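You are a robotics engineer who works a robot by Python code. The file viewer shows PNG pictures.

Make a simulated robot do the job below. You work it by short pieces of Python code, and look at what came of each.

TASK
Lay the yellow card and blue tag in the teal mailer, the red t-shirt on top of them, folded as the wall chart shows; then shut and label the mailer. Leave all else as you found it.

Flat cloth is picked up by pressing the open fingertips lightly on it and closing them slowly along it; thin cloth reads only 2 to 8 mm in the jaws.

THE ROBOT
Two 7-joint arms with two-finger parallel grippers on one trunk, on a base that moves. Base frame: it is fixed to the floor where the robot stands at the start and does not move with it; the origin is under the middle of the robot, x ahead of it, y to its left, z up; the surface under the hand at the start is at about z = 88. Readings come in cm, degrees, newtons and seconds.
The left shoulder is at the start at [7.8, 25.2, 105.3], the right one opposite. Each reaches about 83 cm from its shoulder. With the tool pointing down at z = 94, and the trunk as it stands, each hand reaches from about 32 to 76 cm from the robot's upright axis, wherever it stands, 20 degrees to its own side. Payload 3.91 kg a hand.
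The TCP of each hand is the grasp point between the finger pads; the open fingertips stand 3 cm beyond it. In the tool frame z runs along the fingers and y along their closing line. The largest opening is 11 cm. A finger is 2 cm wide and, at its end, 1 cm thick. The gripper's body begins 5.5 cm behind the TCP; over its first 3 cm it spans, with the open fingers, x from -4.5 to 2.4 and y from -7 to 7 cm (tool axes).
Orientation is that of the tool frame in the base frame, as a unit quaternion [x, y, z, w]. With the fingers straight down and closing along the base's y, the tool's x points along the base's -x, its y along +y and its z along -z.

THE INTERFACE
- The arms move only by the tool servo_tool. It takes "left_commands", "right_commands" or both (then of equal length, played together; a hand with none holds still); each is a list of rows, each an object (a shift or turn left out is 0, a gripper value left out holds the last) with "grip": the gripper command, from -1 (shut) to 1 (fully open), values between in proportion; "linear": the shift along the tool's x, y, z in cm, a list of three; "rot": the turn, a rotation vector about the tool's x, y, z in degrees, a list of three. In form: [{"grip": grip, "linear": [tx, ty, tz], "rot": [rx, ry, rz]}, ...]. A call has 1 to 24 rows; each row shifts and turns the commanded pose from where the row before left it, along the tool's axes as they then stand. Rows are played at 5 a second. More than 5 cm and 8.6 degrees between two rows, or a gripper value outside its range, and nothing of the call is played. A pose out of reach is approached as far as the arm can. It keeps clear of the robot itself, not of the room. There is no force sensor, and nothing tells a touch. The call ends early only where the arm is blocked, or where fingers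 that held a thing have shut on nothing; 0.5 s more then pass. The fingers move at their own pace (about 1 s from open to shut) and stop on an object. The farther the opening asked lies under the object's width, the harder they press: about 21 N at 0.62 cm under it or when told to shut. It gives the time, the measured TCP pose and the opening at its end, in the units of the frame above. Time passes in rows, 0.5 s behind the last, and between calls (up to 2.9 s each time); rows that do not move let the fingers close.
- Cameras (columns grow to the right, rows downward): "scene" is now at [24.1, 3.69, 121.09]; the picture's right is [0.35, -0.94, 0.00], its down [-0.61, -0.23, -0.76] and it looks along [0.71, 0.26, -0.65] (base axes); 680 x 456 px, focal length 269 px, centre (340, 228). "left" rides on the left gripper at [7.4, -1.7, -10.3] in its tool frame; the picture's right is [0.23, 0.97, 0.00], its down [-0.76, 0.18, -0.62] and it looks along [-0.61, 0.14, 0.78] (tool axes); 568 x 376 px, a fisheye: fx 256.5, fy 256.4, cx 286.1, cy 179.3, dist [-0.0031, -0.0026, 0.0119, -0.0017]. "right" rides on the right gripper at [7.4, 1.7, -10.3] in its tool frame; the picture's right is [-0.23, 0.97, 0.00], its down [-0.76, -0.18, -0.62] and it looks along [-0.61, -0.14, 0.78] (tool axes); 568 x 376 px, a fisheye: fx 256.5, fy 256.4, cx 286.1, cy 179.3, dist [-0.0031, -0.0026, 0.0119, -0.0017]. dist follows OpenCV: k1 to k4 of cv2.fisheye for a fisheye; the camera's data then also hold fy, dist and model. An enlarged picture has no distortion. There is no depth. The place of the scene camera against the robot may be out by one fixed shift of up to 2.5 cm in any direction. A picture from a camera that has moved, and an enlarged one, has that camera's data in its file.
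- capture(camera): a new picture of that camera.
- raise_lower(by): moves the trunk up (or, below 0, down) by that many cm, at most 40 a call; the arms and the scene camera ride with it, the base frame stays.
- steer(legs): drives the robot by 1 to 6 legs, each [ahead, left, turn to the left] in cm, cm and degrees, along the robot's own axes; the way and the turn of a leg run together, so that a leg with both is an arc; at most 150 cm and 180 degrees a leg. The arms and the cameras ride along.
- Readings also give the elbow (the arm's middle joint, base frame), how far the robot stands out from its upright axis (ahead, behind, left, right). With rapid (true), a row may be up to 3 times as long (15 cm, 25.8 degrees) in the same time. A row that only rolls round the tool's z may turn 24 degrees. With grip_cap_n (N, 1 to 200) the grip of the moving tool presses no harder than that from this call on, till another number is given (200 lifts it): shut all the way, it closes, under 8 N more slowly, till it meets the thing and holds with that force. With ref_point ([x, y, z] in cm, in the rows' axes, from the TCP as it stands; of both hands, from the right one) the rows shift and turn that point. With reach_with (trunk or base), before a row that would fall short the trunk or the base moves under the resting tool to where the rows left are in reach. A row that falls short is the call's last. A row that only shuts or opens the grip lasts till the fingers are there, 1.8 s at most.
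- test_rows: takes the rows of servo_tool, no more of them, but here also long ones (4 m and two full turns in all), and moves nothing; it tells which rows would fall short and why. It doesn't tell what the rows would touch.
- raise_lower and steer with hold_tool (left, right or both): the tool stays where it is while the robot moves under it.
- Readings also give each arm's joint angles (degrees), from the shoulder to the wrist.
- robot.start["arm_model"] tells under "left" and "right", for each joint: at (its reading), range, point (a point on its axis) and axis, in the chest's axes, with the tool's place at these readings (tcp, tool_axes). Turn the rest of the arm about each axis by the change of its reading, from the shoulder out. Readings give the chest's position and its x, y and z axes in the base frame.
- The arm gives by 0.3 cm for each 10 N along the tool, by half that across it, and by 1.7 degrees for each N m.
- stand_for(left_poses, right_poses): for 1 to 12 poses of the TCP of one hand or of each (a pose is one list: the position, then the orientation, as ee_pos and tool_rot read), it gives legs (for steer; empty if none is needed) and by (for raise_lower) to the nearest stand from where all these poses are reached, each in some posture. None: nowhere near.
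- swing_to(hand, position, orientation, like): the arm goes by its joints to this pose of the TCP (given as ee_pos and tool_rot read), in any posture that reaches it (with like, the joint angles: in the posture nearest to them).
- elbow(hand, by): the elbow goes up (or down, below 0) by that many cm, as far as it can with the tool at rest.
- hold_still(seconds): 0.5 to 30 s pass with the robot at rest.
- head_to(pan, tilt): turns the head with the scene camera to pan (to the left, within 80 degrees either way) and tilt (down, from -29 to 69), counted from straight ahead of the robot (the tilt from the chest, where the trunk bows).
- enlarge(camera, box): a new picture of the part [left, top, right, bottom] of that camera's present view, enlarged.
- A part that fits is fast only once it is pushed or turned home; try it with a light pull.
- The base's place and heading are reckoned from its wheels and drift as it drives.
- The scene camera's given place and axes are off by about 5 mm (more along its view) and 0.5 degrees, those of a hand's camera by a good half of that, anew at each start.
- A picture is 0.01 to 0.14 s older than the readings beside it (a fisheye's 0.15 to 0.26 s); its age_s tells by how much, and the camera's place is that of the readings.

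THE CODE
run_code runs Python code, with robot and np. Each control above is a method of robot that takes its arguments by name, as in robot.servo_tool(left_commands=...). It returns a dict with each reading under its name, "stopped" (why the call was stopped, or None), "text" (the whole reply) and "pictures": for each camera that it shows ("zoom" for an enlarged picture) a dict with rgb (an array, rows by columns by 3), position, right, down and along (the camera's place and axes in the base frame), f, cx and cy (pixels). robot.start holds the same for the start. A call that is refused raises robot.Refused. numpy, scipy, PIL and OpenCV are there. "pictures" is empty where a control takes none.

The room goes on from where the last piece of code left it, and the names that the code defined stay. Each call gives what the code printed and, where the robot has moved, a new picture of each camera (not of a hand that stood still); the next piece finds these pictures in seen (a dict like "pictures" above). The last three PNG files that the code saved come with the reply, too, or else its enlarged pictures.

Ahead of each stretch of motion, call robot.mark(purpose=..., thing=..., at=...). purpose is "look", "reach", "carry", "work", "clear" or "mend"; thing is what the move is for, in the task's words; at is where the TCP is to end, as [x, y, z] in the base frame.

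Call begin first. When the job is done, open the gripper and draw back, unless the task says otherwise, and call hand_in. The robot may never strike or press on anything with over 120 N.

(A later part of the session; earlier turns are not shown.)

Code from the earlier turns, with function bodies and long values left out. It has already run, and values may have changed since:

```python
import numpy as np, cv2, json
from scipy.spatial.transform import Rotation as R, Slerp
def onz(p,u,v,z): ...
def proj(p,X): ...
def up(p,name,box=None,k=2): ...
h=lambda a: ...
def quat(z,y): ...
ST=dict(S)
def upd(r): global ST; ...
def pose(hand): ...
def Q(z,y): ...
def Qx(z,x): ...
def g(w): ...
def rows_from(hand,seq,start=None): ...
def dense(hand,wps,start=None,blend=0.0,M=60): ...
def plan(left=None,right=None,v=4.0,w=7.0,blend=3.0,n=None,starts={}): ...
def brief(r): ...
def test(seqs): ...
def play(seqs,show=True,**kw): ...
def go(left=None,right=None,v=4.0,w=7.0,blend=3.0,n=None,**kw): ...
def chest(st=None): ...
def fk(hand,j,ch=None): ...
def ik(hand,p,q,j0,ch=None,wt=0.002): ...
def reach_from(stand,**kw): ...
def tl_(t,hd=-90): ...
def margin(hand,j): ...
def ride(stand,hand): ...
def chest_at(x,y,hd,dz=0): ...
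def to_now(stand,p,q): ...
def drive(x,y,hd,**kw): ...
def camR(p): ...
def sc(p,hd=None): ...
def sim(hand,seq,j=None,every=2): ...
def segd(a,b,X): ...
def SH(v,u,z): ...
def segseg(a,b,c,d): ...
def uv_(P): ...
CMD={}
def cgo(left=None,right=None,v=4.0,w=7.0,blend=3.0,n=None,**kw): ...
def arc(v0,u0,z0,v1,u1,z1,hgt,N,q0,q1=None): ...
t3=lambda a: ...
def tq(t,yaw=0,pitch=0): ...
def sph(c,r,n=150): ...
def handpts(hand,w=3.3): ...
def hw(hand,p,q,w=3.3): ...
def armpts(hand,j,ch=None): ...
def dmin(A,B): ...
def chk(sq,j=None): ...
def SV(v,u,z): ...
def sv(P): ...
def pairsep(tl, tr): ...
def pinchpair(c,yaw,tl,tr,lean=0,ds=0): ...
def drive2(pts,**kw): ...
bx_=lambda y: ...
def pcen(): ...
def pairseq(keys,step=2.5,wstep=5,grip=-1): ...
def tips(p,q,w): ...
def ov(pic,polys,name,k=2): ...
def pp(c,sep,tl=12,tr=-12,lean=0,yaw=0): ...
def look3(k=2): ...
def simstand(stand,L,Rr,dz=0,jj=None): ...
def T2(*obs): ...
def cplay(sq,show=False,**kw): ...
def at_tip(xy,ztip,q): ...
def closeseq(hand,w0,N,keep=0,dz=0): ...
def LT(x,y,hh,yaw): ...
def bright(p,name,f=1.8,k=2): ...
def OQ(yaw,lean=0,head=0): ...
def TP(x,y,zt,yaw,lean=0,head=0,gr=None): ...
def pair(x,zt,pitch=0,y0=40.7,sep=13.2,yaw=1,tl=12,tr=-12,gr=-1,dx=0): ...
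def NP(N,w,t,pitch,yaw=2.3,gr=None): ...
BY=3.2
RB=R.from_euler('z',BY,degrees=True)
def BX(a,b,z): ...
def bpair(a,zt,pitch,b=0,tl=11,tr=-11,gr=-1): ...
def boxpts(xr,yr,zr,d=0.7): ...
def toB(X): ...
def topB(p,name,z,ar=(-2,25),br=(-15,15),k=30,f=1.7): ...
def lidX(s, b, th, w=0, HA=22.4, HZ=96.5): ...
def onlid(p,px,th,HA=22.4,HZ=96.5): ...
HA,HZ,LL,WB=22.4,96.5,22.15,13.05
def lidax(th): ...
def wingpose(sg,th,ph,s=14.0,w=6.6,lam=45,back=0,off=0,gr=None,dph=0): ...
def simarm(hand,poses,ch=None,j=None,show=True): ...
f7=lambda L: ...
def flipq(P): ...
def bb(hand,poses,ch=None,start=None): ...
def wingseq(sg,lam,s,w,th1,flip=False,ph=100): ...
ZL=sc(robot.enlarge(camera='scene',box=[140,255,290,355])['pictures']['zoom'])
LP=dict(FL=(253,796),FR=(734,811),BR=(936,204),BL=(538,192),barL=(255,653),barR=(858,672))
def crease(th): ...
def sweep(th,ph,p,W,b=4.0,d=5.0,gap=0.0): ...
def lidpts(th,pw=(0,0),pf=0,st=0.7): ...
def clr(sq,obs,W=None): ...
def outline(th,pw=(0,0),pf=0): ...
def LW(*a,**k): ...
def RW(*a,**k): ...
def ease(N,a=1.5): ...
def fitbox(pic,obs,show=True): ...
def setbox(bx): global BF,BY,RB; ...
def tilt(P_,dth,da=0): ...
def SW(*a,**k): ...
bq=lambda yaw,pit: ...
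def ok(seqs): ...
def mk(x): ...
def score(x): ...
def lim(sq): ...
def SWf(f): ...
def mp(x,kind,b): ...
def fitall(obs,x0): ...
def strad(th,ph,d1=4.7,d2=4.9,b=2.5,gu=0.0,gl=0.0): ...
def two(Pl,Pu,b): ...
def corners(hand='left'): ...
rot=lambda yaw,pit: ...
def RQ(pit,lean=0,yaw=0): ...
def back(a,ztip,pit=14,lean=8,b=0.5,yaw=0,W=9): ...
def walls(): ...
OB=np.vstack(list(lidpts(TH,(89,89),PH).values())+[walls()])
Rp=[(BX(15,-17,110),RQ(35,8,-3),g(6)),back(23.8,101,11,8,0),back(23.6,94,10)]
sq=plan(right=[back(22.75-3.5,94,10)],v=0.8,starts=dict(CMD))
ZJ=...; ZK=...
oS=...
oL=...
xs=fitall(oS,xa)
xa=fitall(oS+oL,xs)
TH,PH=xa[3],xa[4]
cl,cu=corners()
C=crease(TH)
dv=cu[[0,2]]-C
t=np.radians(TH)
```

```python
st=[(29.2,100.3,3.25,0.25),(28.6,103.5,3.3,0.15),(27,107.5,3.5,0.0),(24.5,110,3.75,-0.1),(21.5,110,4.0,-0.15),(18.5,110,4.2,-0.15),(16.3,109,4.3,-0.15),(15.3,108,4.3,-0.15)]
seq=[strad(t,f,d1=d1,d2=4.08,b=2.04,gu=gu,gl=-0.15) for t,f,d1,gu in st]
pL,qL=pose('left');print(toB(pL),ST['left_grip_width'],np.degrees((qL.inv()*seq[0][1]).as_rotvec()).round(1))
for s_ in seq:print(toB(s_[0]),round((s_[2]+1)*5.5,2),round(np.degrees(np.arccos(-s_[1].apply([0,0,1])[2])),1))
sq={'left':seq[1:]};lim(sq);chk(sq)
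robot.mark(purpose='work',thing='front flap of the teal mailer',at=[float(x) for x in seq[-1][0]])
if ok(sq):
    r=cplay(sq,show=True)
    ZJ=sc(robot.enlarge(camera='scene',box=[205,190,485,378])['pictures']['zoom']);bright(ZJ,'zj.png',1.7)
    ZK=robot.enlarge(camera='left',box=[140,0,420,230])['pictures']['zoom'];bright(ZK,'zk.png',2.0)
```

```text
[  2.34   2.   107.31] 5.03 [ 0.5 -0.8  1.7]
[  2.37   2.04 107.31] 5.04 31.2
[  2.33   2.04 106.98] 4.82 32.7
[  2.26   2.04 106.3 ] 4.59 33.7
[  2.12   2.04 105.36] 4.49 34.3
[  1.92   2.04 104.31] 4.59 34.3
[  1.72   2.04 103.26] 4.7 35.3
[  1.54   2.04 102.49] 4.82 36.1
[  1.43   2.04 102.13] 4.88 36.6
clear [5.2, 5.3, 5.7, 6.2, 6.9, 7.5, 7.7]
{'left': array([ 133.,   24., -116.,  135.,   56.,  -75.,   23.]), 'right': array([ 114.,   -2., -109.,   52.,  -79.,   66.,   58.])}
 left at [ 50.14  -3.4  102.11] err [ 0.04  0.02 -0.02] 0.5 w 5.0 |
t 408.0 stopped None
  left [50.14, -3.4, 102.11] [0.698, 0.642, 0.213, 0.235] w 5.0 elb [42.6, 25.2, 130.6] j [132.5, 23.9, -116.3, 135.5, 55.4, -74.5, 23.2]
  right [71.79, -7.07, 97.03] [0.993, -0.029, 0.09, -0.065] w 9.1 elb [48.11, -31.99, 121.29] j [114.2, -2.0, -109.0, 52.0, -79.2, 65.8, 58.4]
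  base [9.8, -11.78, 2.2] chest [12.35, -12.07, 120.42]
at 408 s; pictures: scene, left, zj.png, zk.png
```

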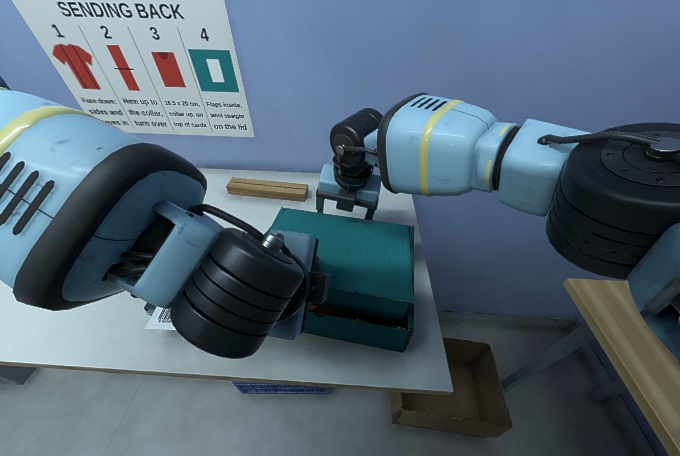

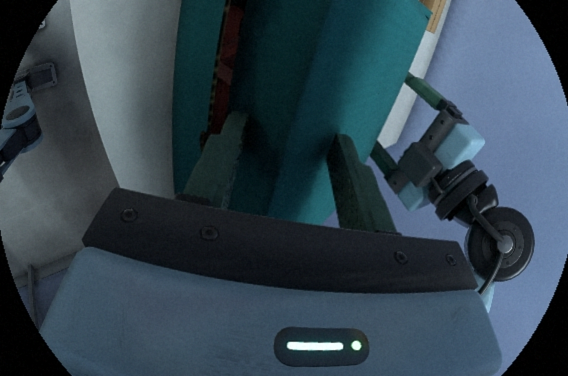

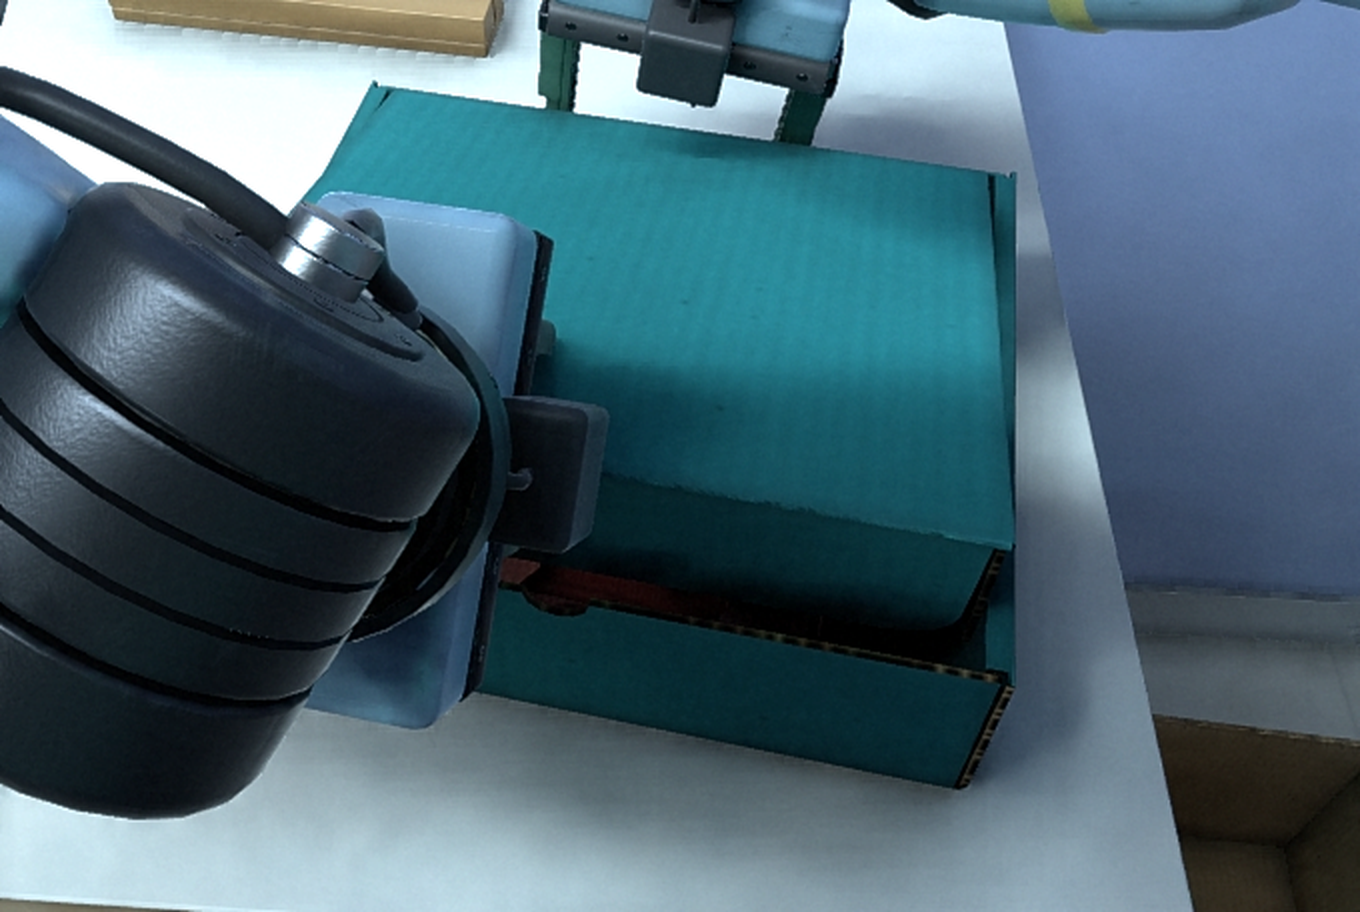

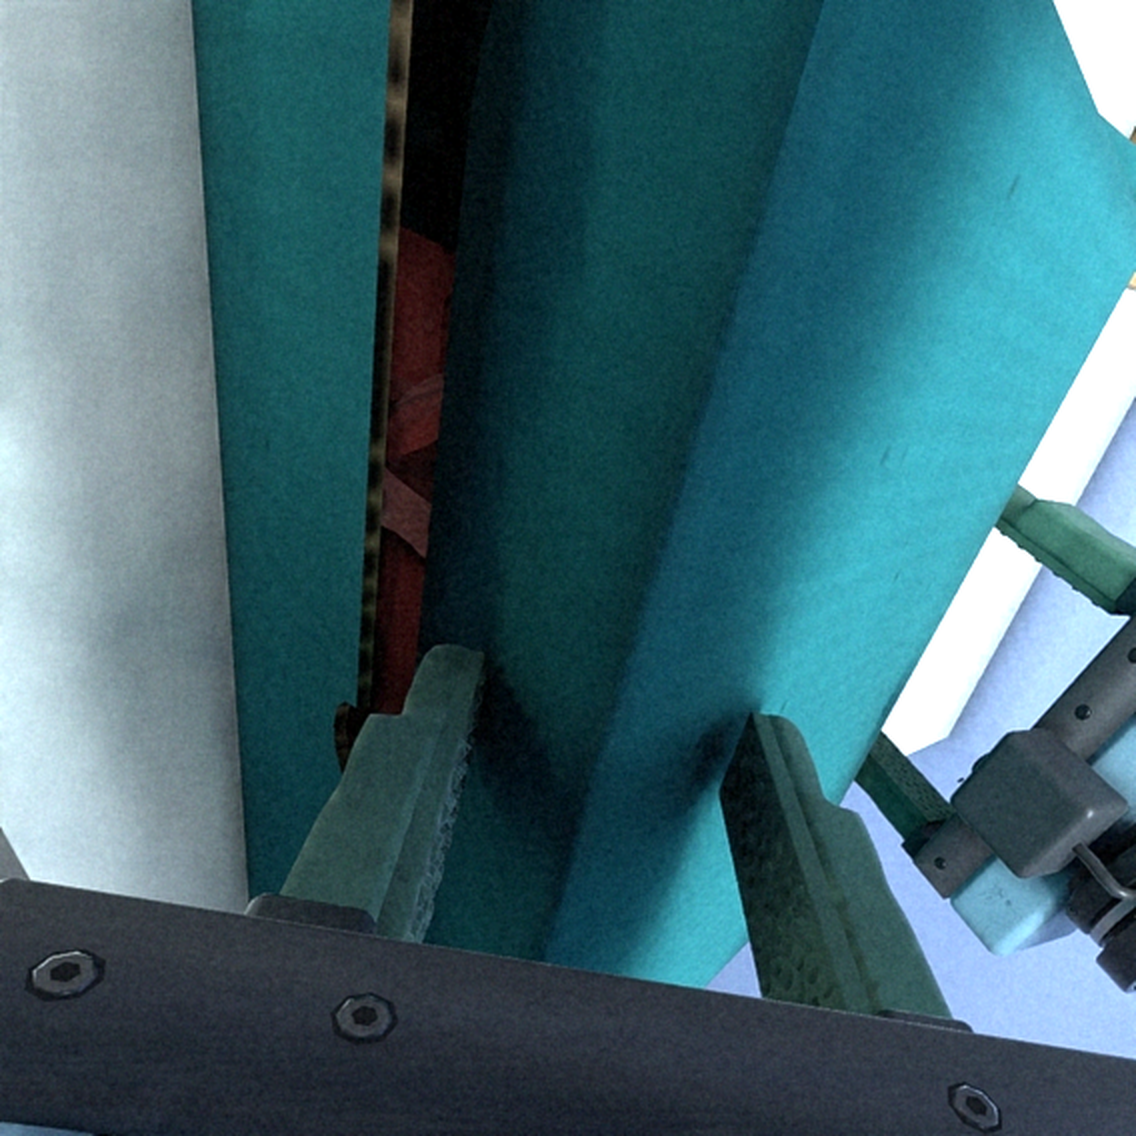

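```python
oS=[(ZJ,(1001,679),'top',-13.85),(ZJ,(960,788),'bot',-14.1),(ZJ,(490,695),'bot',None),(ZJ,(1012,548),'cr',-13.15),(ZJ,(620,476),'cr',None),(ZJ,(890,627),'edge',None),(ZJ,(600,568),'edge',None),(ZJ,(1014,173),'rear',-14.2),(ZJ,(375,83),'rear',14.2)]
oL=[(ZK,(465,150),'edge',None),(ZK,(420,620),'edge',None),(ZK,(1040,440),'rear',None),(ZK,(198,100),'bot',None),(ZK,(245,800),'bot',None),(ZK,(400,20),'topc',None),(ZK,(366,680),'topc',None),(ZK,(812,40),'cr',None),(ZK,(550,940),'cr',None)]
xa=fitall(oS+oL,[*xa[:3],15,108]);setbox(xa[:3]);TH,PH=xa[3],xa[4];cl,cu=corners();print(cl,cu,crease(TH),'flap edge',toB(mp(xa,'edge',0)))
def upper(Pu,p,W,b):
    pr=np.radians(p);return two(np.array(Pu)-W*np.array([np.cos(pr),np.sin(pr)]),np.array(Pu),b)
def onl(th,s_,off): t=np.radians(th);return np.array([HA-s_*np.cos(t)+off*np.sin(t),HZ+s_*np.sin(t)+off*np.cos(t)])
s_=float(np.linalg.norm(cu[[0,2]]-[HA,HZ]));b0=float(cl[1]+cu[1])/2;th0=np.degrees(np.arctan2(cu[2]-HZ,HA-cu[0]));print(s_,th0)
seq=[upper(onl(th0-0.5,s_,0),34,6.0,b0),upper(onl(th0-1.5,s_,0),31.5,7.2,b0)]+[upper(onl(t,s_,0),30,7.2,b0) for t in(th0-4,7.5,4,1.5,0,-1.1)]
for x_ in seq:print(toB(x_[0]),toB(x_[0]+x_[1].apply([0,-(x_[2]+1)*2.75,3])),toB(x_[0]+x_[1].apply([0,(x_[2]+1)*2.75,3])))
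sq={'left':seq};lim(sq);good=ok(sq) and toB(mp(xa,'edge',0))[2]<95.6;print(good)
```

```text
fit [ 48.36  -5.24  -4.98  15.43 113.11] res [0.12 0.09 0.11 0.13 0.11 0.12 0.02 0.06 0.15 0.1  0.04 0.04 0.11 0.02
 0.03 0.04 0.17 0.03]
[ 1.42  1.97 98.21] [  5.41   1.99 101.22] [  1.05 102.39] flap edge [ 2.08 -0.   94.76]
17.633448329807756 15.525850289435192
[  1.2    1.98 101.88] [ 0.4   1.98 97.72] [  5.37   1.98 101.07]
[  0.66   1.98 101.45] [-0.85  1.98 97.01] [  5.29   1.98 100.77]
[  0.5    1.98 100.82] [-1.11  1.98 96.42] [  5.12   1.98 100.02]
[ 0.3   1.98 99.6 ] [-1.32  1.98 95.2 ] [ 4.92  1.98 98.8 ]
[ 0.19  1.98 98.53] [-1.43  1.98 94.13] [ 4.81  1.98 97.73]
[ 0.15  1.98 97.76] [-1.46  1.98 93.36] [ 4.77  1.98 96.96]
[ 0.15  1.98 97.3 ] [-1.47  1.98 92.9 ] [ 4.77  1.98 96.5 ]
[ 0.15  1.98 96.96] [-1.47  1.98 92.56] [ 4.77  1.98 96.16]
True
at 408 s; pictures: scene
```

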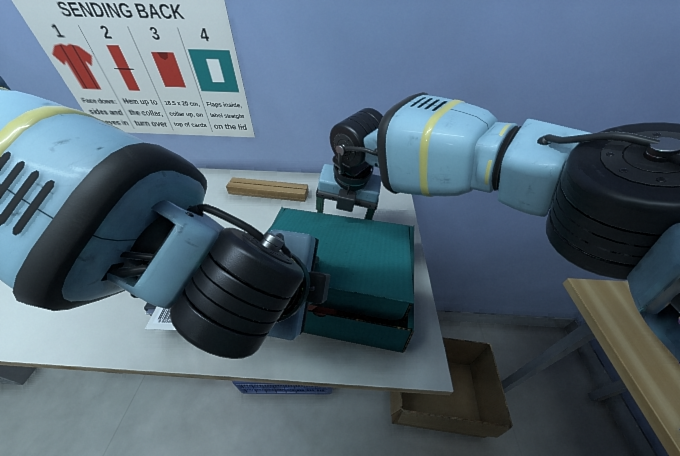

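```python
robot.mark(purpose='work',thing='lid of the teal mailer',at=[float(x) for x in seq[-1][0]])
r=cplay(sq,show=True);print(corners())
ZJ=sc(robot.enlarge(camera='scene',box=[205,190,485,378])['pictures']['zoom']);bright(ZJ,'zj.png',1.7)
ZK=robot.enlarge(camera='left',box=[140,0,420,230])['pictures']['zoom'];bright(ZK,'zk.png',2.0)
```

```text
left at [48.91 -3.27 97.03] err [0.22 0.01 0.07] 1.0 w 7.21 |
t 409.9 stopped None
  left [48.91, -3.27, 97.03] [0.71, 0.652, 0.181, 0.196] w 7.21 elb [43.82, 24.49, 127.61] j [126.9, 22.4, -119.5, 133.5, 54.0, -72.3, 23.6]
  right [71.67, -6.91, 96.88] [0.994, -0.028, 0.088, -0.066] w 9.1 elb [48.11, -32.0, 121.21] j [114.2, -2.1, -109.1, 52.1, -79.1, 65.8, 58.5]
  base [9.8, -11.78, 2.2] chest [12.36, -12.05, 120.41]
[array([-1.17,  2.01, 92.6 ]), array([ 5.01,  2.02, 96.31])]
at 410 s; pictures: scene, left, zj.png, zk.png
```

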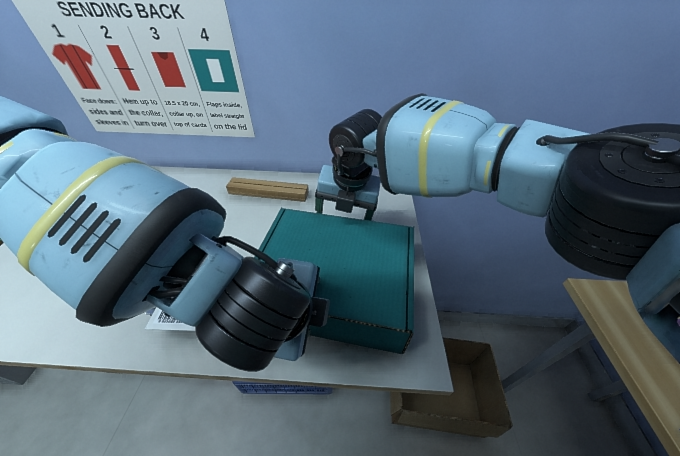

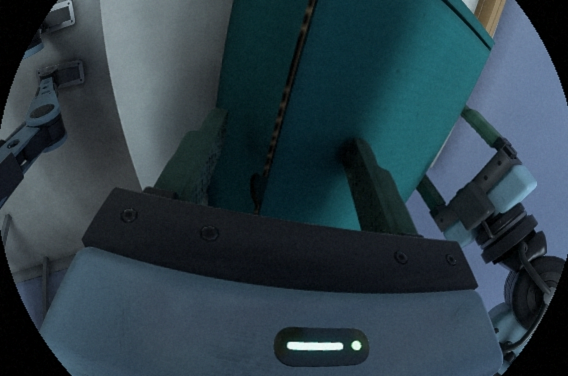

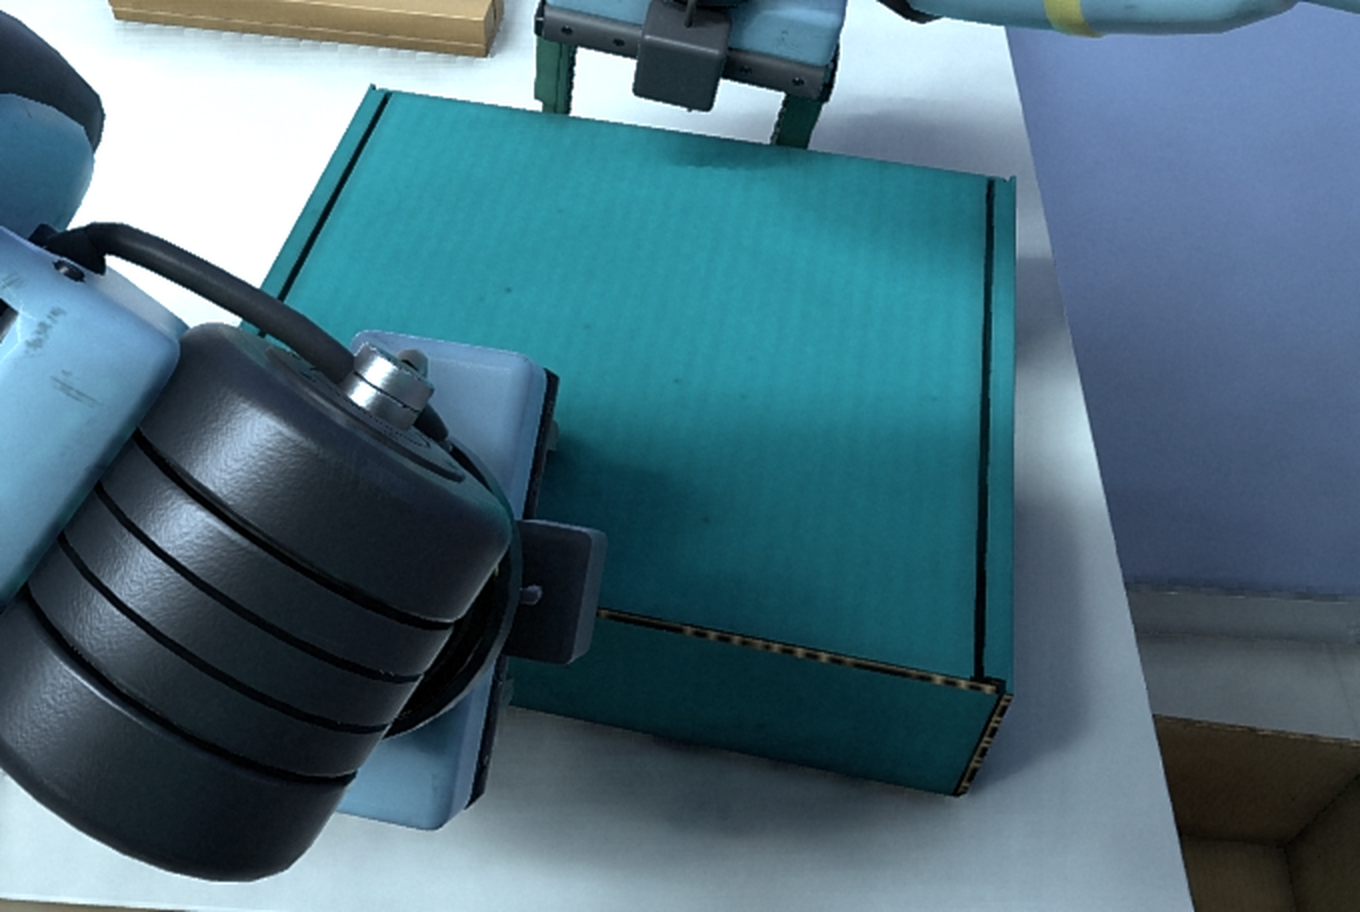

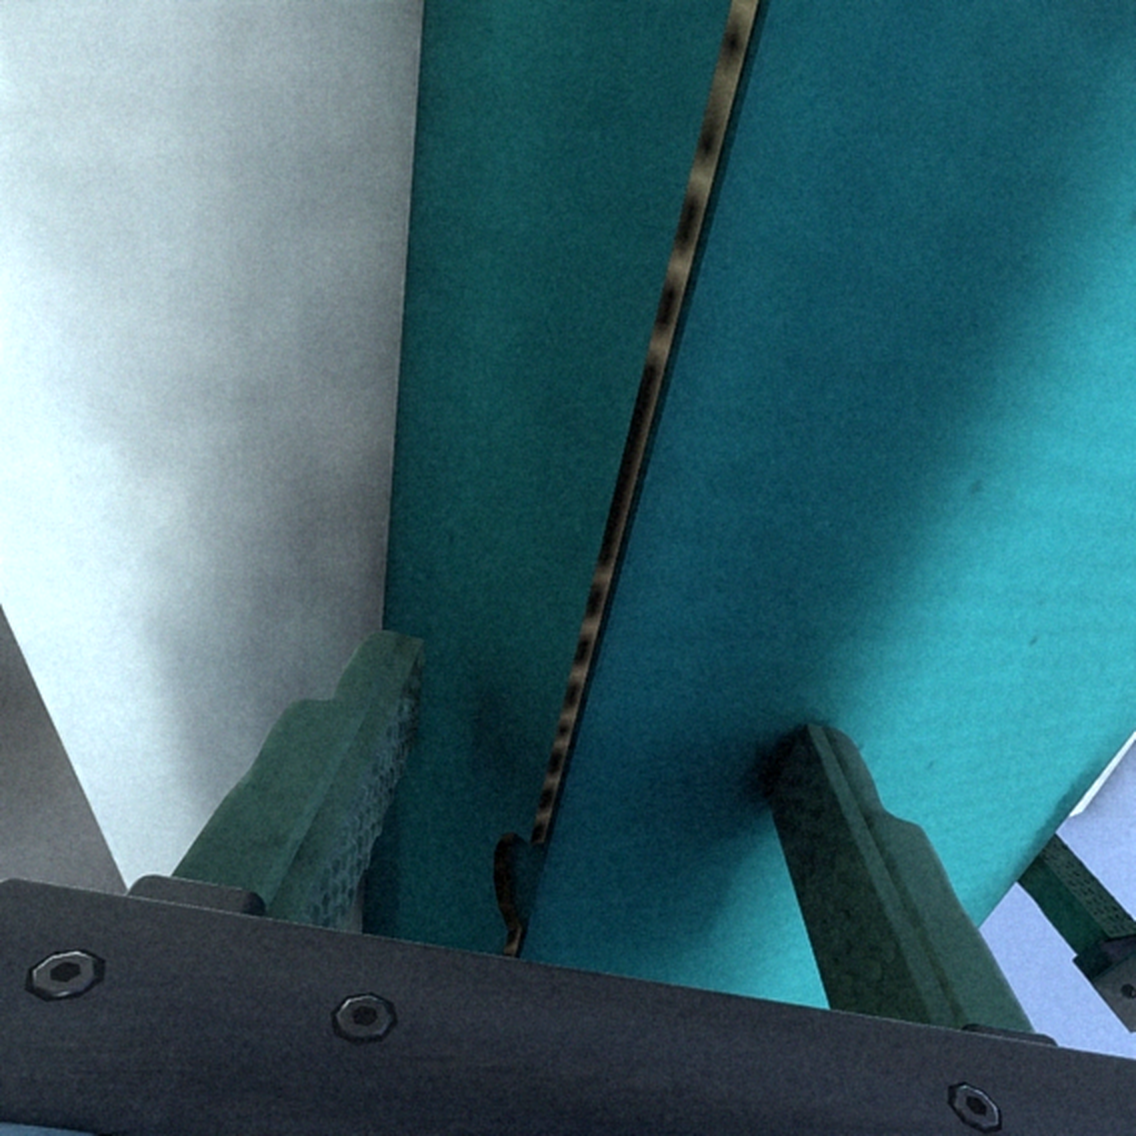

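```python
old=lambda a,b,z:np.array([46,-7.75,0])+R.from_euler('z',3.2,degrees=True).apply([a,b,z])
LE=old(-1.28,24.35,95.55);LYAW=3.2+2.25;print(LE)
def HQ(yaw,gam): return R.from_euler('z',yaw,degrees=True)*tq(0,0,90-gam)
def hp(tip,yaw,gam,gr=None): q=HQ(yaw,gam);return (np.array(tip)-q.apply([0,0,3]),q,gr)
ux=lambda yaw:np.array([np.cos(np.radians(yaw)),np.sin(np.radians(yaw)),0])
def rp(a,b,z,pit=30,lean=12,W=0): q=RQ(pit,lean);return (BX(a,b,z)-q.apply([0,0,3]),q,g(W) if W else -1)
pL,qL=pose('left');pR,qR=pose('right')
for bxx,byy in((1,-12),(-2,-12),(-5,-12),(-2,-15),(-5,-15),(-8,-12)):
    ch=chest_at(bxx,byy,2.2);D=np.array([bxx-9.8,byy+11.78,0])
    Ls=[(pL+[0,0,7],qL),hp(LE+[-2,-6,5],LYAW,20),hp(LE-2.5*ux(LYAW),LYAW,0),hp(LE+1.8*ux(LYAW),LYAW,0),hp(LE-2*ux(LYAW)+[0,0,7],LYAW,0),hp(BX(7.3,0,103),BY,5),hp(BX(7.3,0,98),BY,12),hp(BX(7.3,0,98),BY,12),hp(BX(2,0,98.5),BY,12),hp(BX(0,14,106),BY,30)]
    Rs=[(pR+D+[0,0,7],qR)]+[rp(14,-10,104)]*5+[rp(16,0,102),rp(16,0,96.5),rp(16,0,96.5),rp(7,0,96.5)]
    print(bxx,byy,bb(['left','right'],[Ls,Rs],ch).replace('(1 is at the shoulder)','').replace('with reach_with the robot looks for a place from which the rows are in reach','')[:420])
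```

```text
[43.36 16.49 95.55]
1 -12 left hand would fall short: row 2, 3, 4, 5, 6 (row 2: joint 4 at its end ; short by 7.3 cm and 17.0 degrees; another posture of the arm reaches the last pose; )
-2 -12 left hand would fall short: row 2, 3, 5 (row 2: joint 4 at its end ; short by 4.3 cm and 10.0 degrees; another posture of the arm reaches the last pose; )
-5 -12 every row is in reach
-2 -15 left hand would fall short: row 2, 3, 5 (row 2: joint 4 at its end ; short by 5.1 cm and 12.0 degrees; another posture of the arm reaches the last pose; )
-5 -15 left hand would fall short: row 2 (row 2: joint 4 at its end ; short by 0.8 cm and 2.0 degrees; another posture of the arm reaches the last pose; )
-8 -12 every row is in reach
at 410 s; pictures: scene
```

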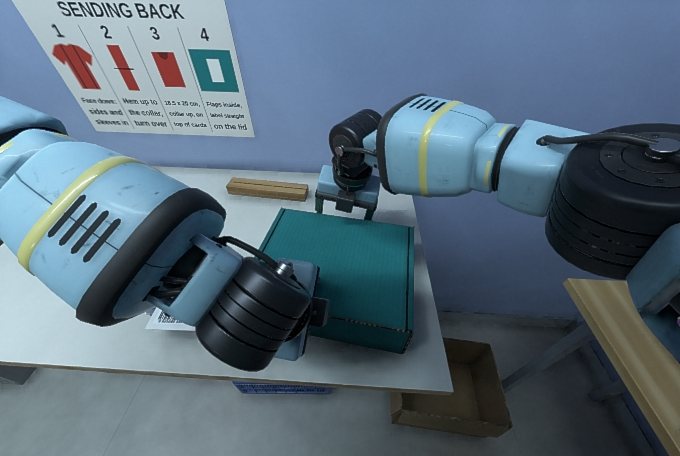

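```python
DB=np.array([-5.5-9.8,-11.3+11.78,0])
rdy=rp(16.5,-9,104.5,30,12,3.5);rdy0=(rdy[0]-DB,rdy[1],rdy[2])
pL,qL=CMD['left'];pR,qR=CMD['right']
Lp=[(pL+RB.apply([-0.4,0,4]),qL,g(7)),(pL+RB.apply([-0.8,3,8.5]),qL,g(4.5))]
Rp=[(pR+RB.apply([1.3,0,5]),qR,g(8.5)),rdy0]
sq=plan(Lp,Rp,v=3.5,w=6,blend=2.5,starts=dict(CMD));lim(sq);chk(sq)
OB=np.vstack(list(lidpts(0,(90,90),90).values())+[walls()]);clr(sq,OB)
robot.mark(purpose='clear',thing='teal mailer',at=[float(x) for x in Lp[-1][0]])
if ok(sq):
    r=cplay(sq,show=True)
    ZJ=sc(robot.enlarge(camera='scene',box=[205,190,485,378])['pictures']['zoom']);bright(ZJ,'zj.png',1.7)
    ZK=robot.enlarge(camera='left',box=[140,0,420,230])['pictures']['zoom'];bright(ZK,'zk.png',2.0)
```

```text
clear [10.5, 11.3, 13.0, 15.4, 17.8, 18.6]
{'left': array([ 139.,   32., -113.,  139.,   70.,  -72.,   13.]), 'right': array([ 125.,   15., -111.,   70.,  -91.,   55.,   62.])}
left [1.0, 1.8, 2.2, 3.3, 4.5, 5.1] [ 139.   32. -113.  139.   70.  -72.   13.]
right [0.4, 2.3, 4.8, 7.3, 9.8, 11.1] [ 125.   15. -111.   70.  -91.   55.   62.]
 left at [ 48.29  -0.22 105.46] err [0.14 0.   0.  ] 0.7 w 4.51 | right at [ 77.81 -16.61 107.05] err [0.01 0.   0.01] 0.2 w 4.9 |
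t 411.6 stopped None
  left [48.29, -0.22, 105.46] [0.71, 0.652, 0.179, 0.195] w 4.51 elb [39.41, 29.41, 132.99] j [138.7, 31.9, -113.4, 138.7, 69.1, -72.1, 14.1]
  right [77.81, -16.61, 107.05] [0.961, -0.014, 0.261, -0.091] w 4.9 elb [47.17, -41.89, 127.8] j [126.1, 14.9, -112.3, 69.7, -90.1, 53.6, 62.2]
  base [9.8, -11.78, 2.2] chest [12.38, -12.05, 120.42]
at 412 s; pictures: scene, right, left, zj.png, zk.png
```

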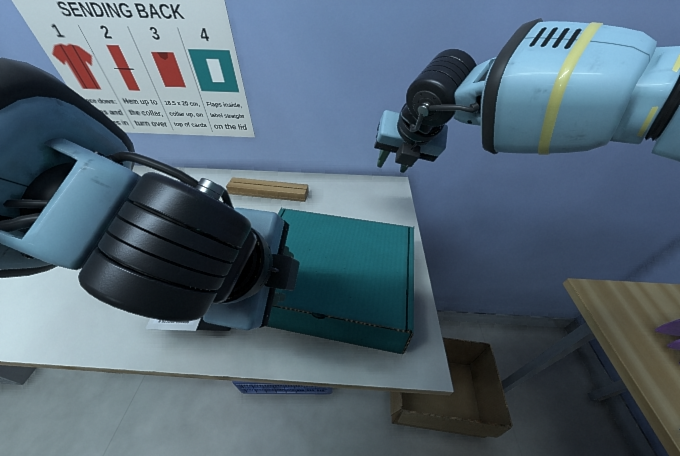

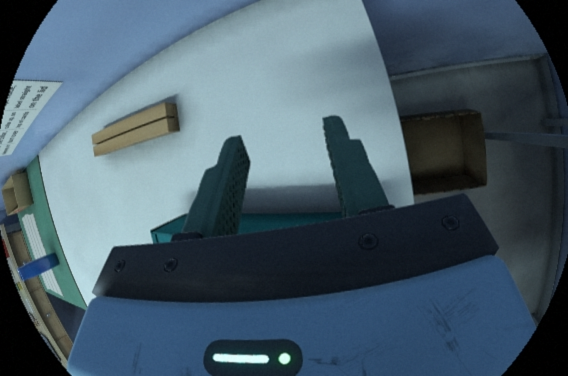

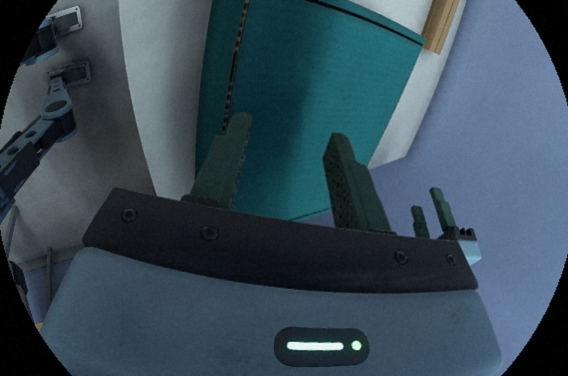

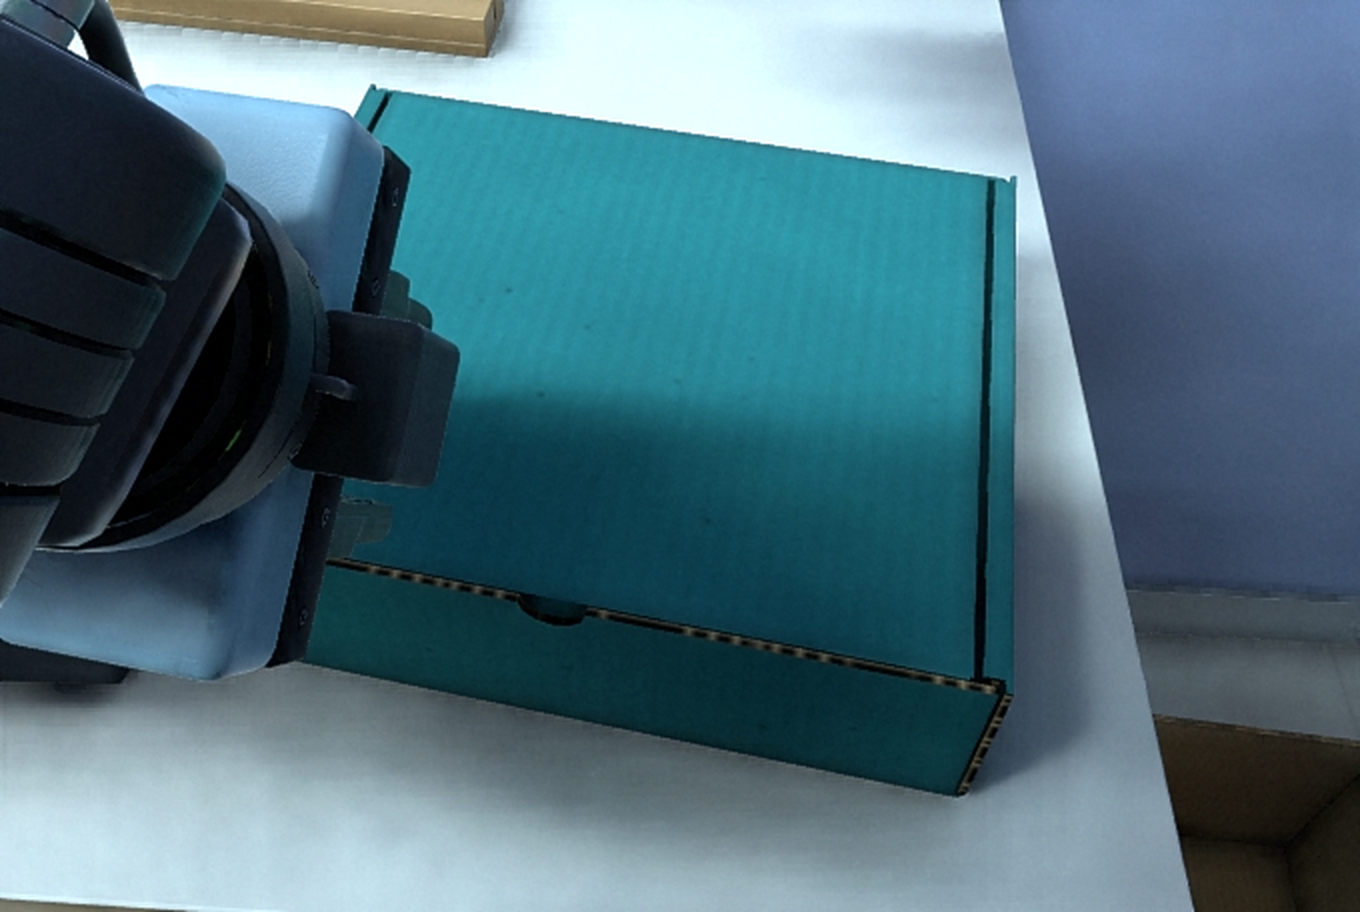

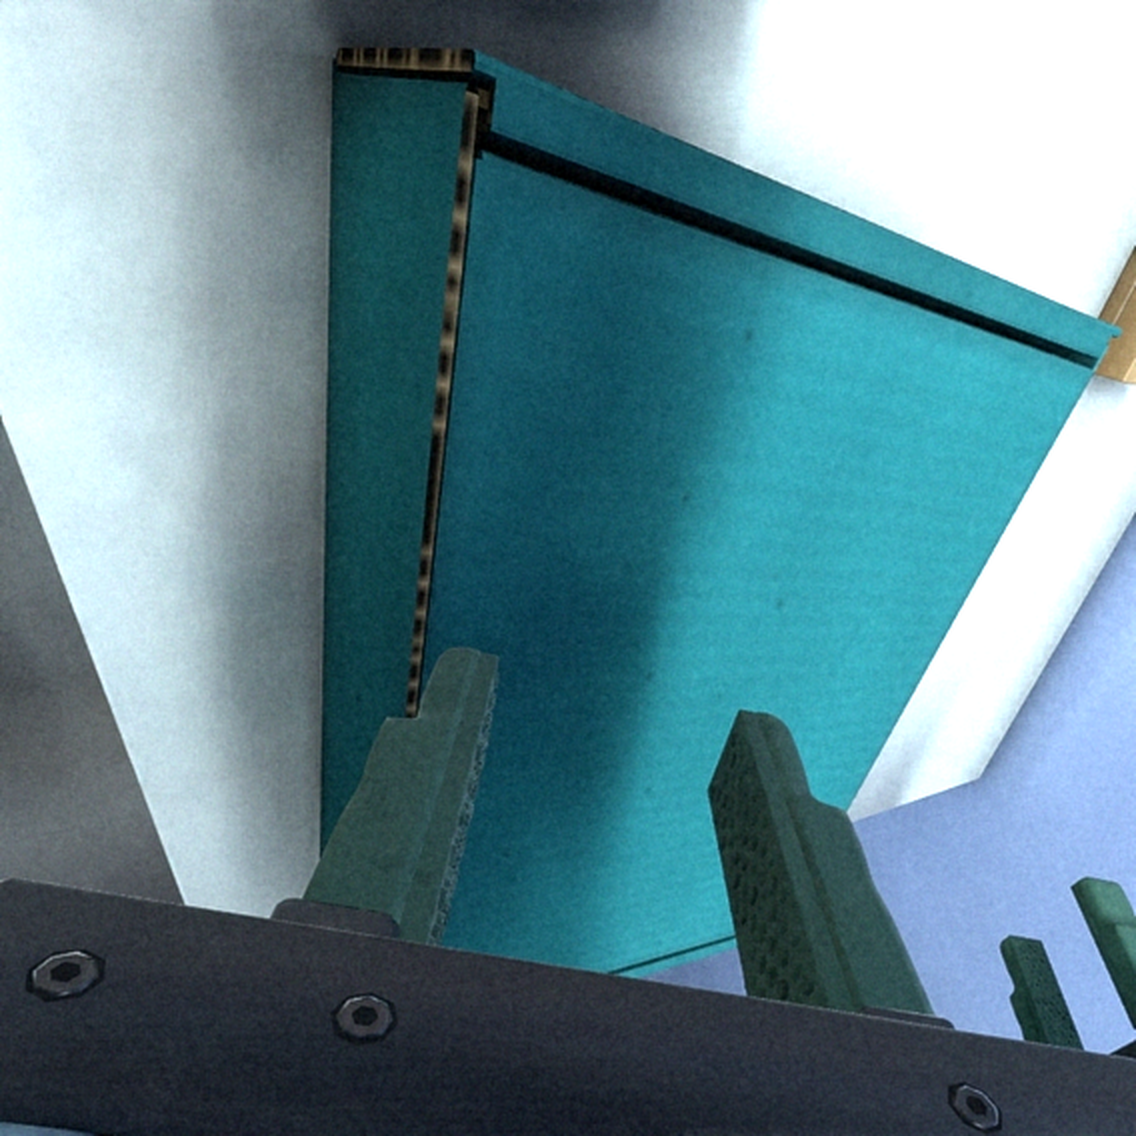

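```python
robot.mark(purpose='reach',thing='label',at=[float(x) for x in hp(LE+1.8*ux(LYAW),LYAW,0)[0]])
r=drive2([(-5.5,-11.3,2.2)],hold_tool='left')
S3=sc(robot.capture(camera='scene')['pictures']['scene']);u,v=proj(S3,LE+[5,0,0]);print(u,v)
ZM=sc(robot.enlarge(camera='scene',box=[int(u-57),int(v-38),int(u+57),int(v+38)])['pictures']['zoom']);up(ZM,'zm.png')
u,v=proj(S3,BX(10,0,95))
ZJ=sc(robot.enlarge(camera='scene',box=[int(u-105),int(v-70),int(u+105),int(v+70)])['pictures']['zoom']);bright(ZJ,'zj.png',1.6)
```

```text
t 415.7 stopped None
  left [48.41, -0.29, 105.41] [0.711, 0.652, 0.179, 0.195] w 4.51 elb [26.48, 27.51, 130.59] j [132.9, 27.3, -114.6, 107.6, 74.3, -62.3, -10.9]
  right [62.5, -16.15, 107.0] [0.961, -0.014, 0.26, -0.091] w 3.38 elb [31.9, -41.49, 127.79] j [126.1, 14.9, -112.3, 70.0, -90.2, 53.6, 62.4]
  base [-5.66, -11.65, 2.0] chest [-2.84, -11.57, 120.42]
228.24524448698105 233.6649763328737
at 416 s; pictures: scene, right, zm.png, zj.png
```

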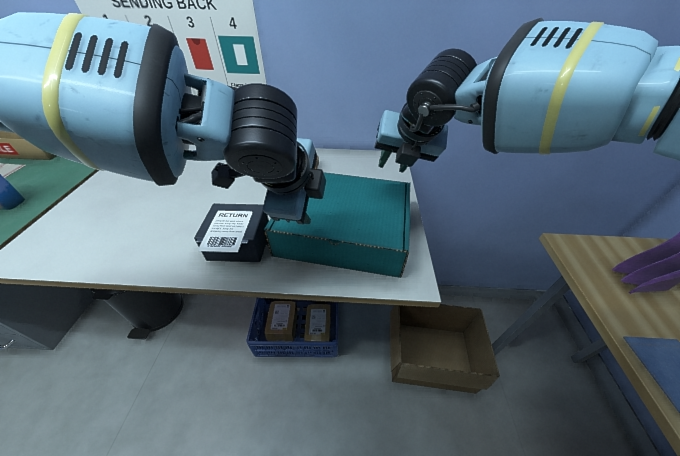

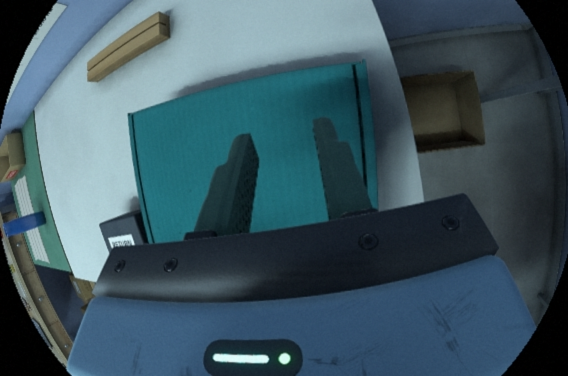

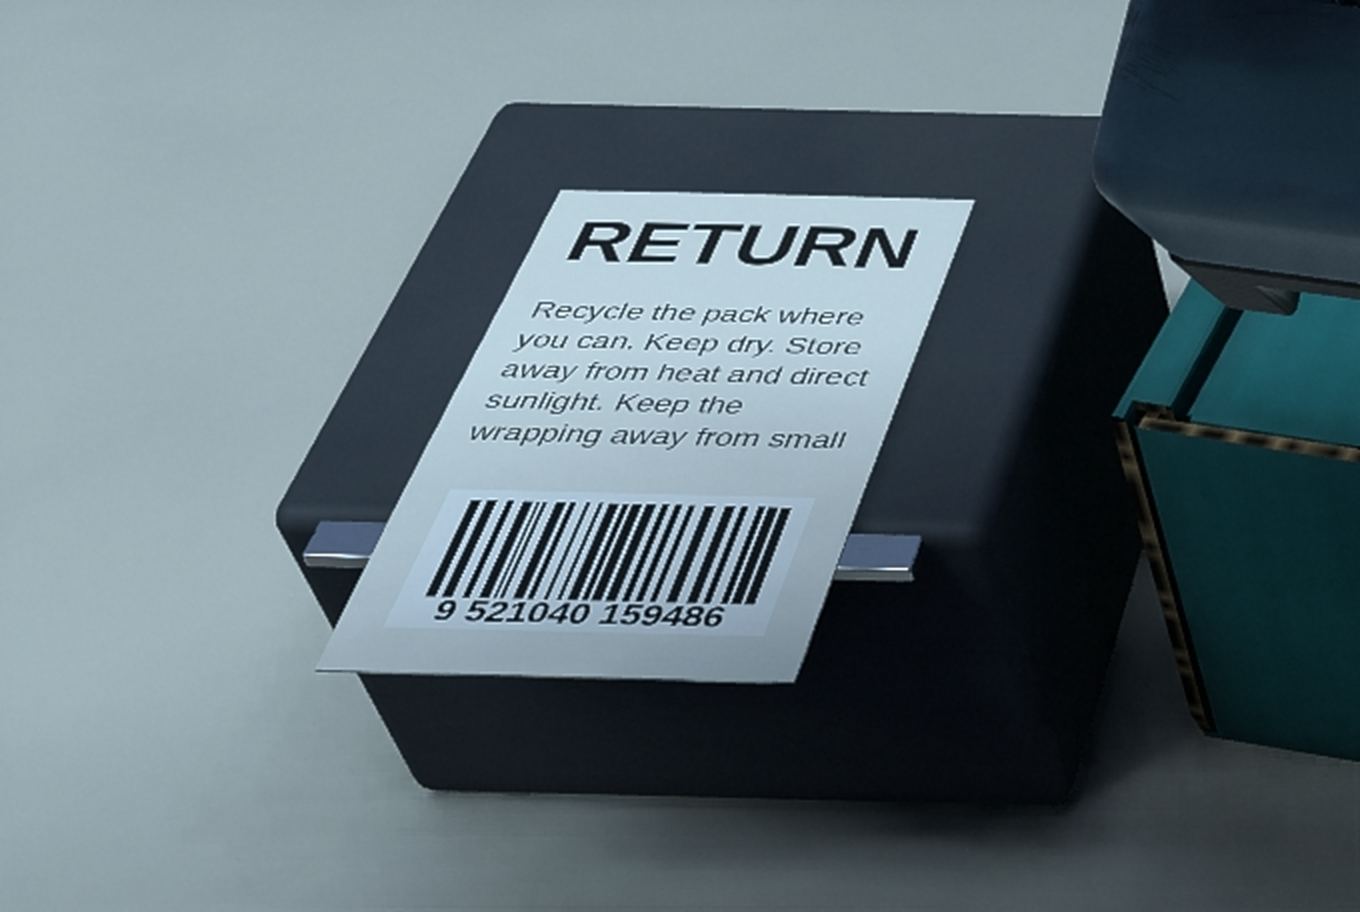

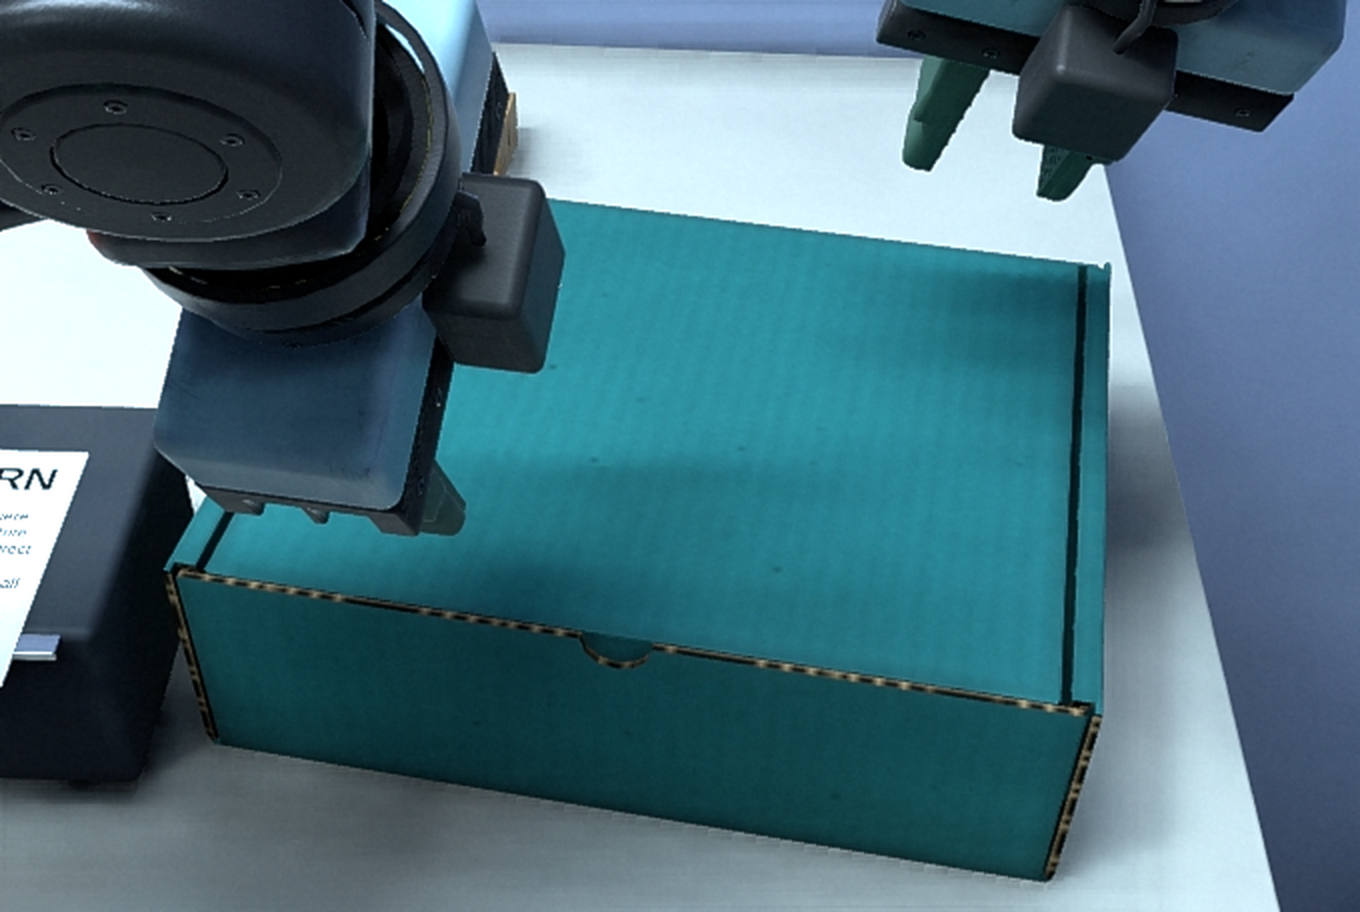

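```python
bx=fitbox(ZJ,{'FLt':(179,574),'FRt':(1089,710),'FLb':(215,742),'FRb':(1050,881),'BRt':(1110,264)});setbox(bx)
LM=dict(FL=(316,670),FR=(795,682),BR=(975,200),BL=(561,190),barL=(304,566),barR=(912,581))
for k in LM:print(k,T2((ZL,LP[k]),(ZM,LM[k])),onz(ZM,*h(LM[k]),95.55).round(2))
C={k:onz(ZM,*h(v),95.55) for k,v in LM.items()}
LE=(C['FL']+C['FR'])/2;ax=(C['BL']+C['BR'])/2-LE;LYAW=float(np.degrees(np.arctan2(ax[1],ax[0])));print(LE,LYAW,np.linalg.norm(ax),np.linalg.norm(C['FL']-C['FR']))
print('overhang',((onz(ZM,*h(LM['barL']),95.3)+onz(ZM,*h(LM['barR']),95.3))/2-LE)@ux(LYAW))
def prn():
    Rz=R.from_euler('z',LYAW,degrees=True)
    return np.vstack([Rz.apply([[a,b,z] for a in np.linspace(3.1,15,14) for b in np.linspace(-6.2,6.2,14) for z in(0,-2,-4,-6)]),Rz.apply([[a,b,0] for a in(0,1,2) for b in np.linspace(-3.9,3.9,9)])])+LE
bench=np.array([old(-4.6+a,b,88.2) for a in(0,1.5,3) for b in np.linspace(-19,45,60)])
OB=np.vstack(list(lidpts(0,(90,90),90).values())+[walls(),prn(),bench])
Lp=[hp(LE+[-2.5,-5,6],LYAW,28,g(4.5)),hp(LE-2.5*ux(LYAW),LYAW,0,g(4.0))]
sq=plan(left=Lp,v=3.5,w=7.2,blend=2.5);lim(sq);clr(sq,OB);chk(sq);print(ok(sq))
```

```text
box [48.42 -5.28 -4.36] res 0.2
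FL (array([42.81, 19.92, 96.15]), [0.03, 0.03]) [43.27 20.42 95.55]
FR (array([43.46, 12.38, 96.2 ]), [0.04, 0.04]) [43.97 12.79 95.55]
BR (array([54.67, 13.37, 96.37]), [0.06, 0.06]) [55.55 13.92 95.55]
BL (array([54.07, 20.94, 96.28]), [0.05, 0.05]) [54.86 21.58 95.55]
barL (array([45.1 , 21.39, 95.87]), [0.04, 0.04]) [45.37 21.69 95.55]
barR (array([45.94, 11.45, 95.96]), [0.05, 0.05]) [46.28 11.72 95.55]
[43.62 16.6  95.55] 5.660082414762036 11.640021716032885 7.658357652938939
overhang 2.4261464043930596
left [5.0, 5.6, 6.5, 5.7, 5.1, 4.6, 3.6, 3.0, 2.9, 3.2] [ 106.   46. -144.  131.  -37. -103.   38.]
clear [8.0, 11.6, 15.2, 18.9, 22.4, 25.1, 27.0, 29.0, 31.0, 31.8]
{'left': array([ 106.,   46., -144.,  131.,  -37., -103.,   38.]), 'right': array([ 126.,   15., -112.,   70.,  -90.,   54.,   62.])}
left hand would fall short: row 6 (row 6: joint 4 at its end (1 is at the shoulder); short by 0.8 cm and 2.0 degrees; another posture of the arm reaches the last pose; with reach_with the robot looks for a place from which the rows are in reach)
False
at 416 s; pictures: scene
```

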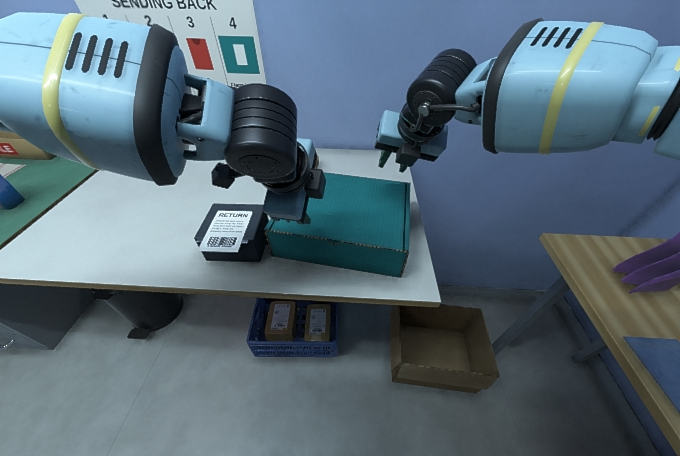

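```python
C={k:onz(ZM,*h(v),95.9) for k,v in LM.items()};LE=(C['FL']+C['FR'])/2
for mid,gm in(([-1.2,-7,4.5],30),([-1.0,-8,3.5],28),([-0.5,-9,3],25)):
    Lp=[hp(LE+mid,LYAW,gm,g(4.5)),hp(LE-2.5*ux(LYAW),LYAW,0,g(4.0))]
    sq=plan(left=Lp,v=3.5,w=7.0,blend=2.5);lim(sq);clr(sq,OB)
    good=ok(sq)
    if good:break
if good:
    r=cplay(sq,show=True);P=look3();bright(P['left'],'l.png',1.4)
```

```text
left [4.9, 5.2, 5.9, 5.9, 4.7, 3.7, 3.1, 2.9, 3.0, 3.2] [ 108.   45. -146.  132.  -36. -105.   39.]
 left at [37.84 15.88 95.9 ] err [-0.04  0.05  0.  ] 0.2 w 3.89 |
t 418.2 stopped None
  left [37.84, 15.88, 95.9] [0.475, 0.525, 0.525, 0.473] w 3.89 elb [17.59, 39.9, 112.71] j [95.9, 53.8, -130.4, 131.9, -41.8, -96.5, 29.1]
  right [62.45, -16.15, 107.03] [0.961, -0.014, 0.261, -0.091] w 3.38 elb [31.9, -41.49, 127.79] j [126.0, 14.9, -112.3, 69.9, -90.2, 53.6, 62.4]
  base [-5.68, -11.65, 2.0] chest [-2.92, -11.56, 120.43]
at 418 s; pictures: scene, left, s.png, r.png, l.png
```

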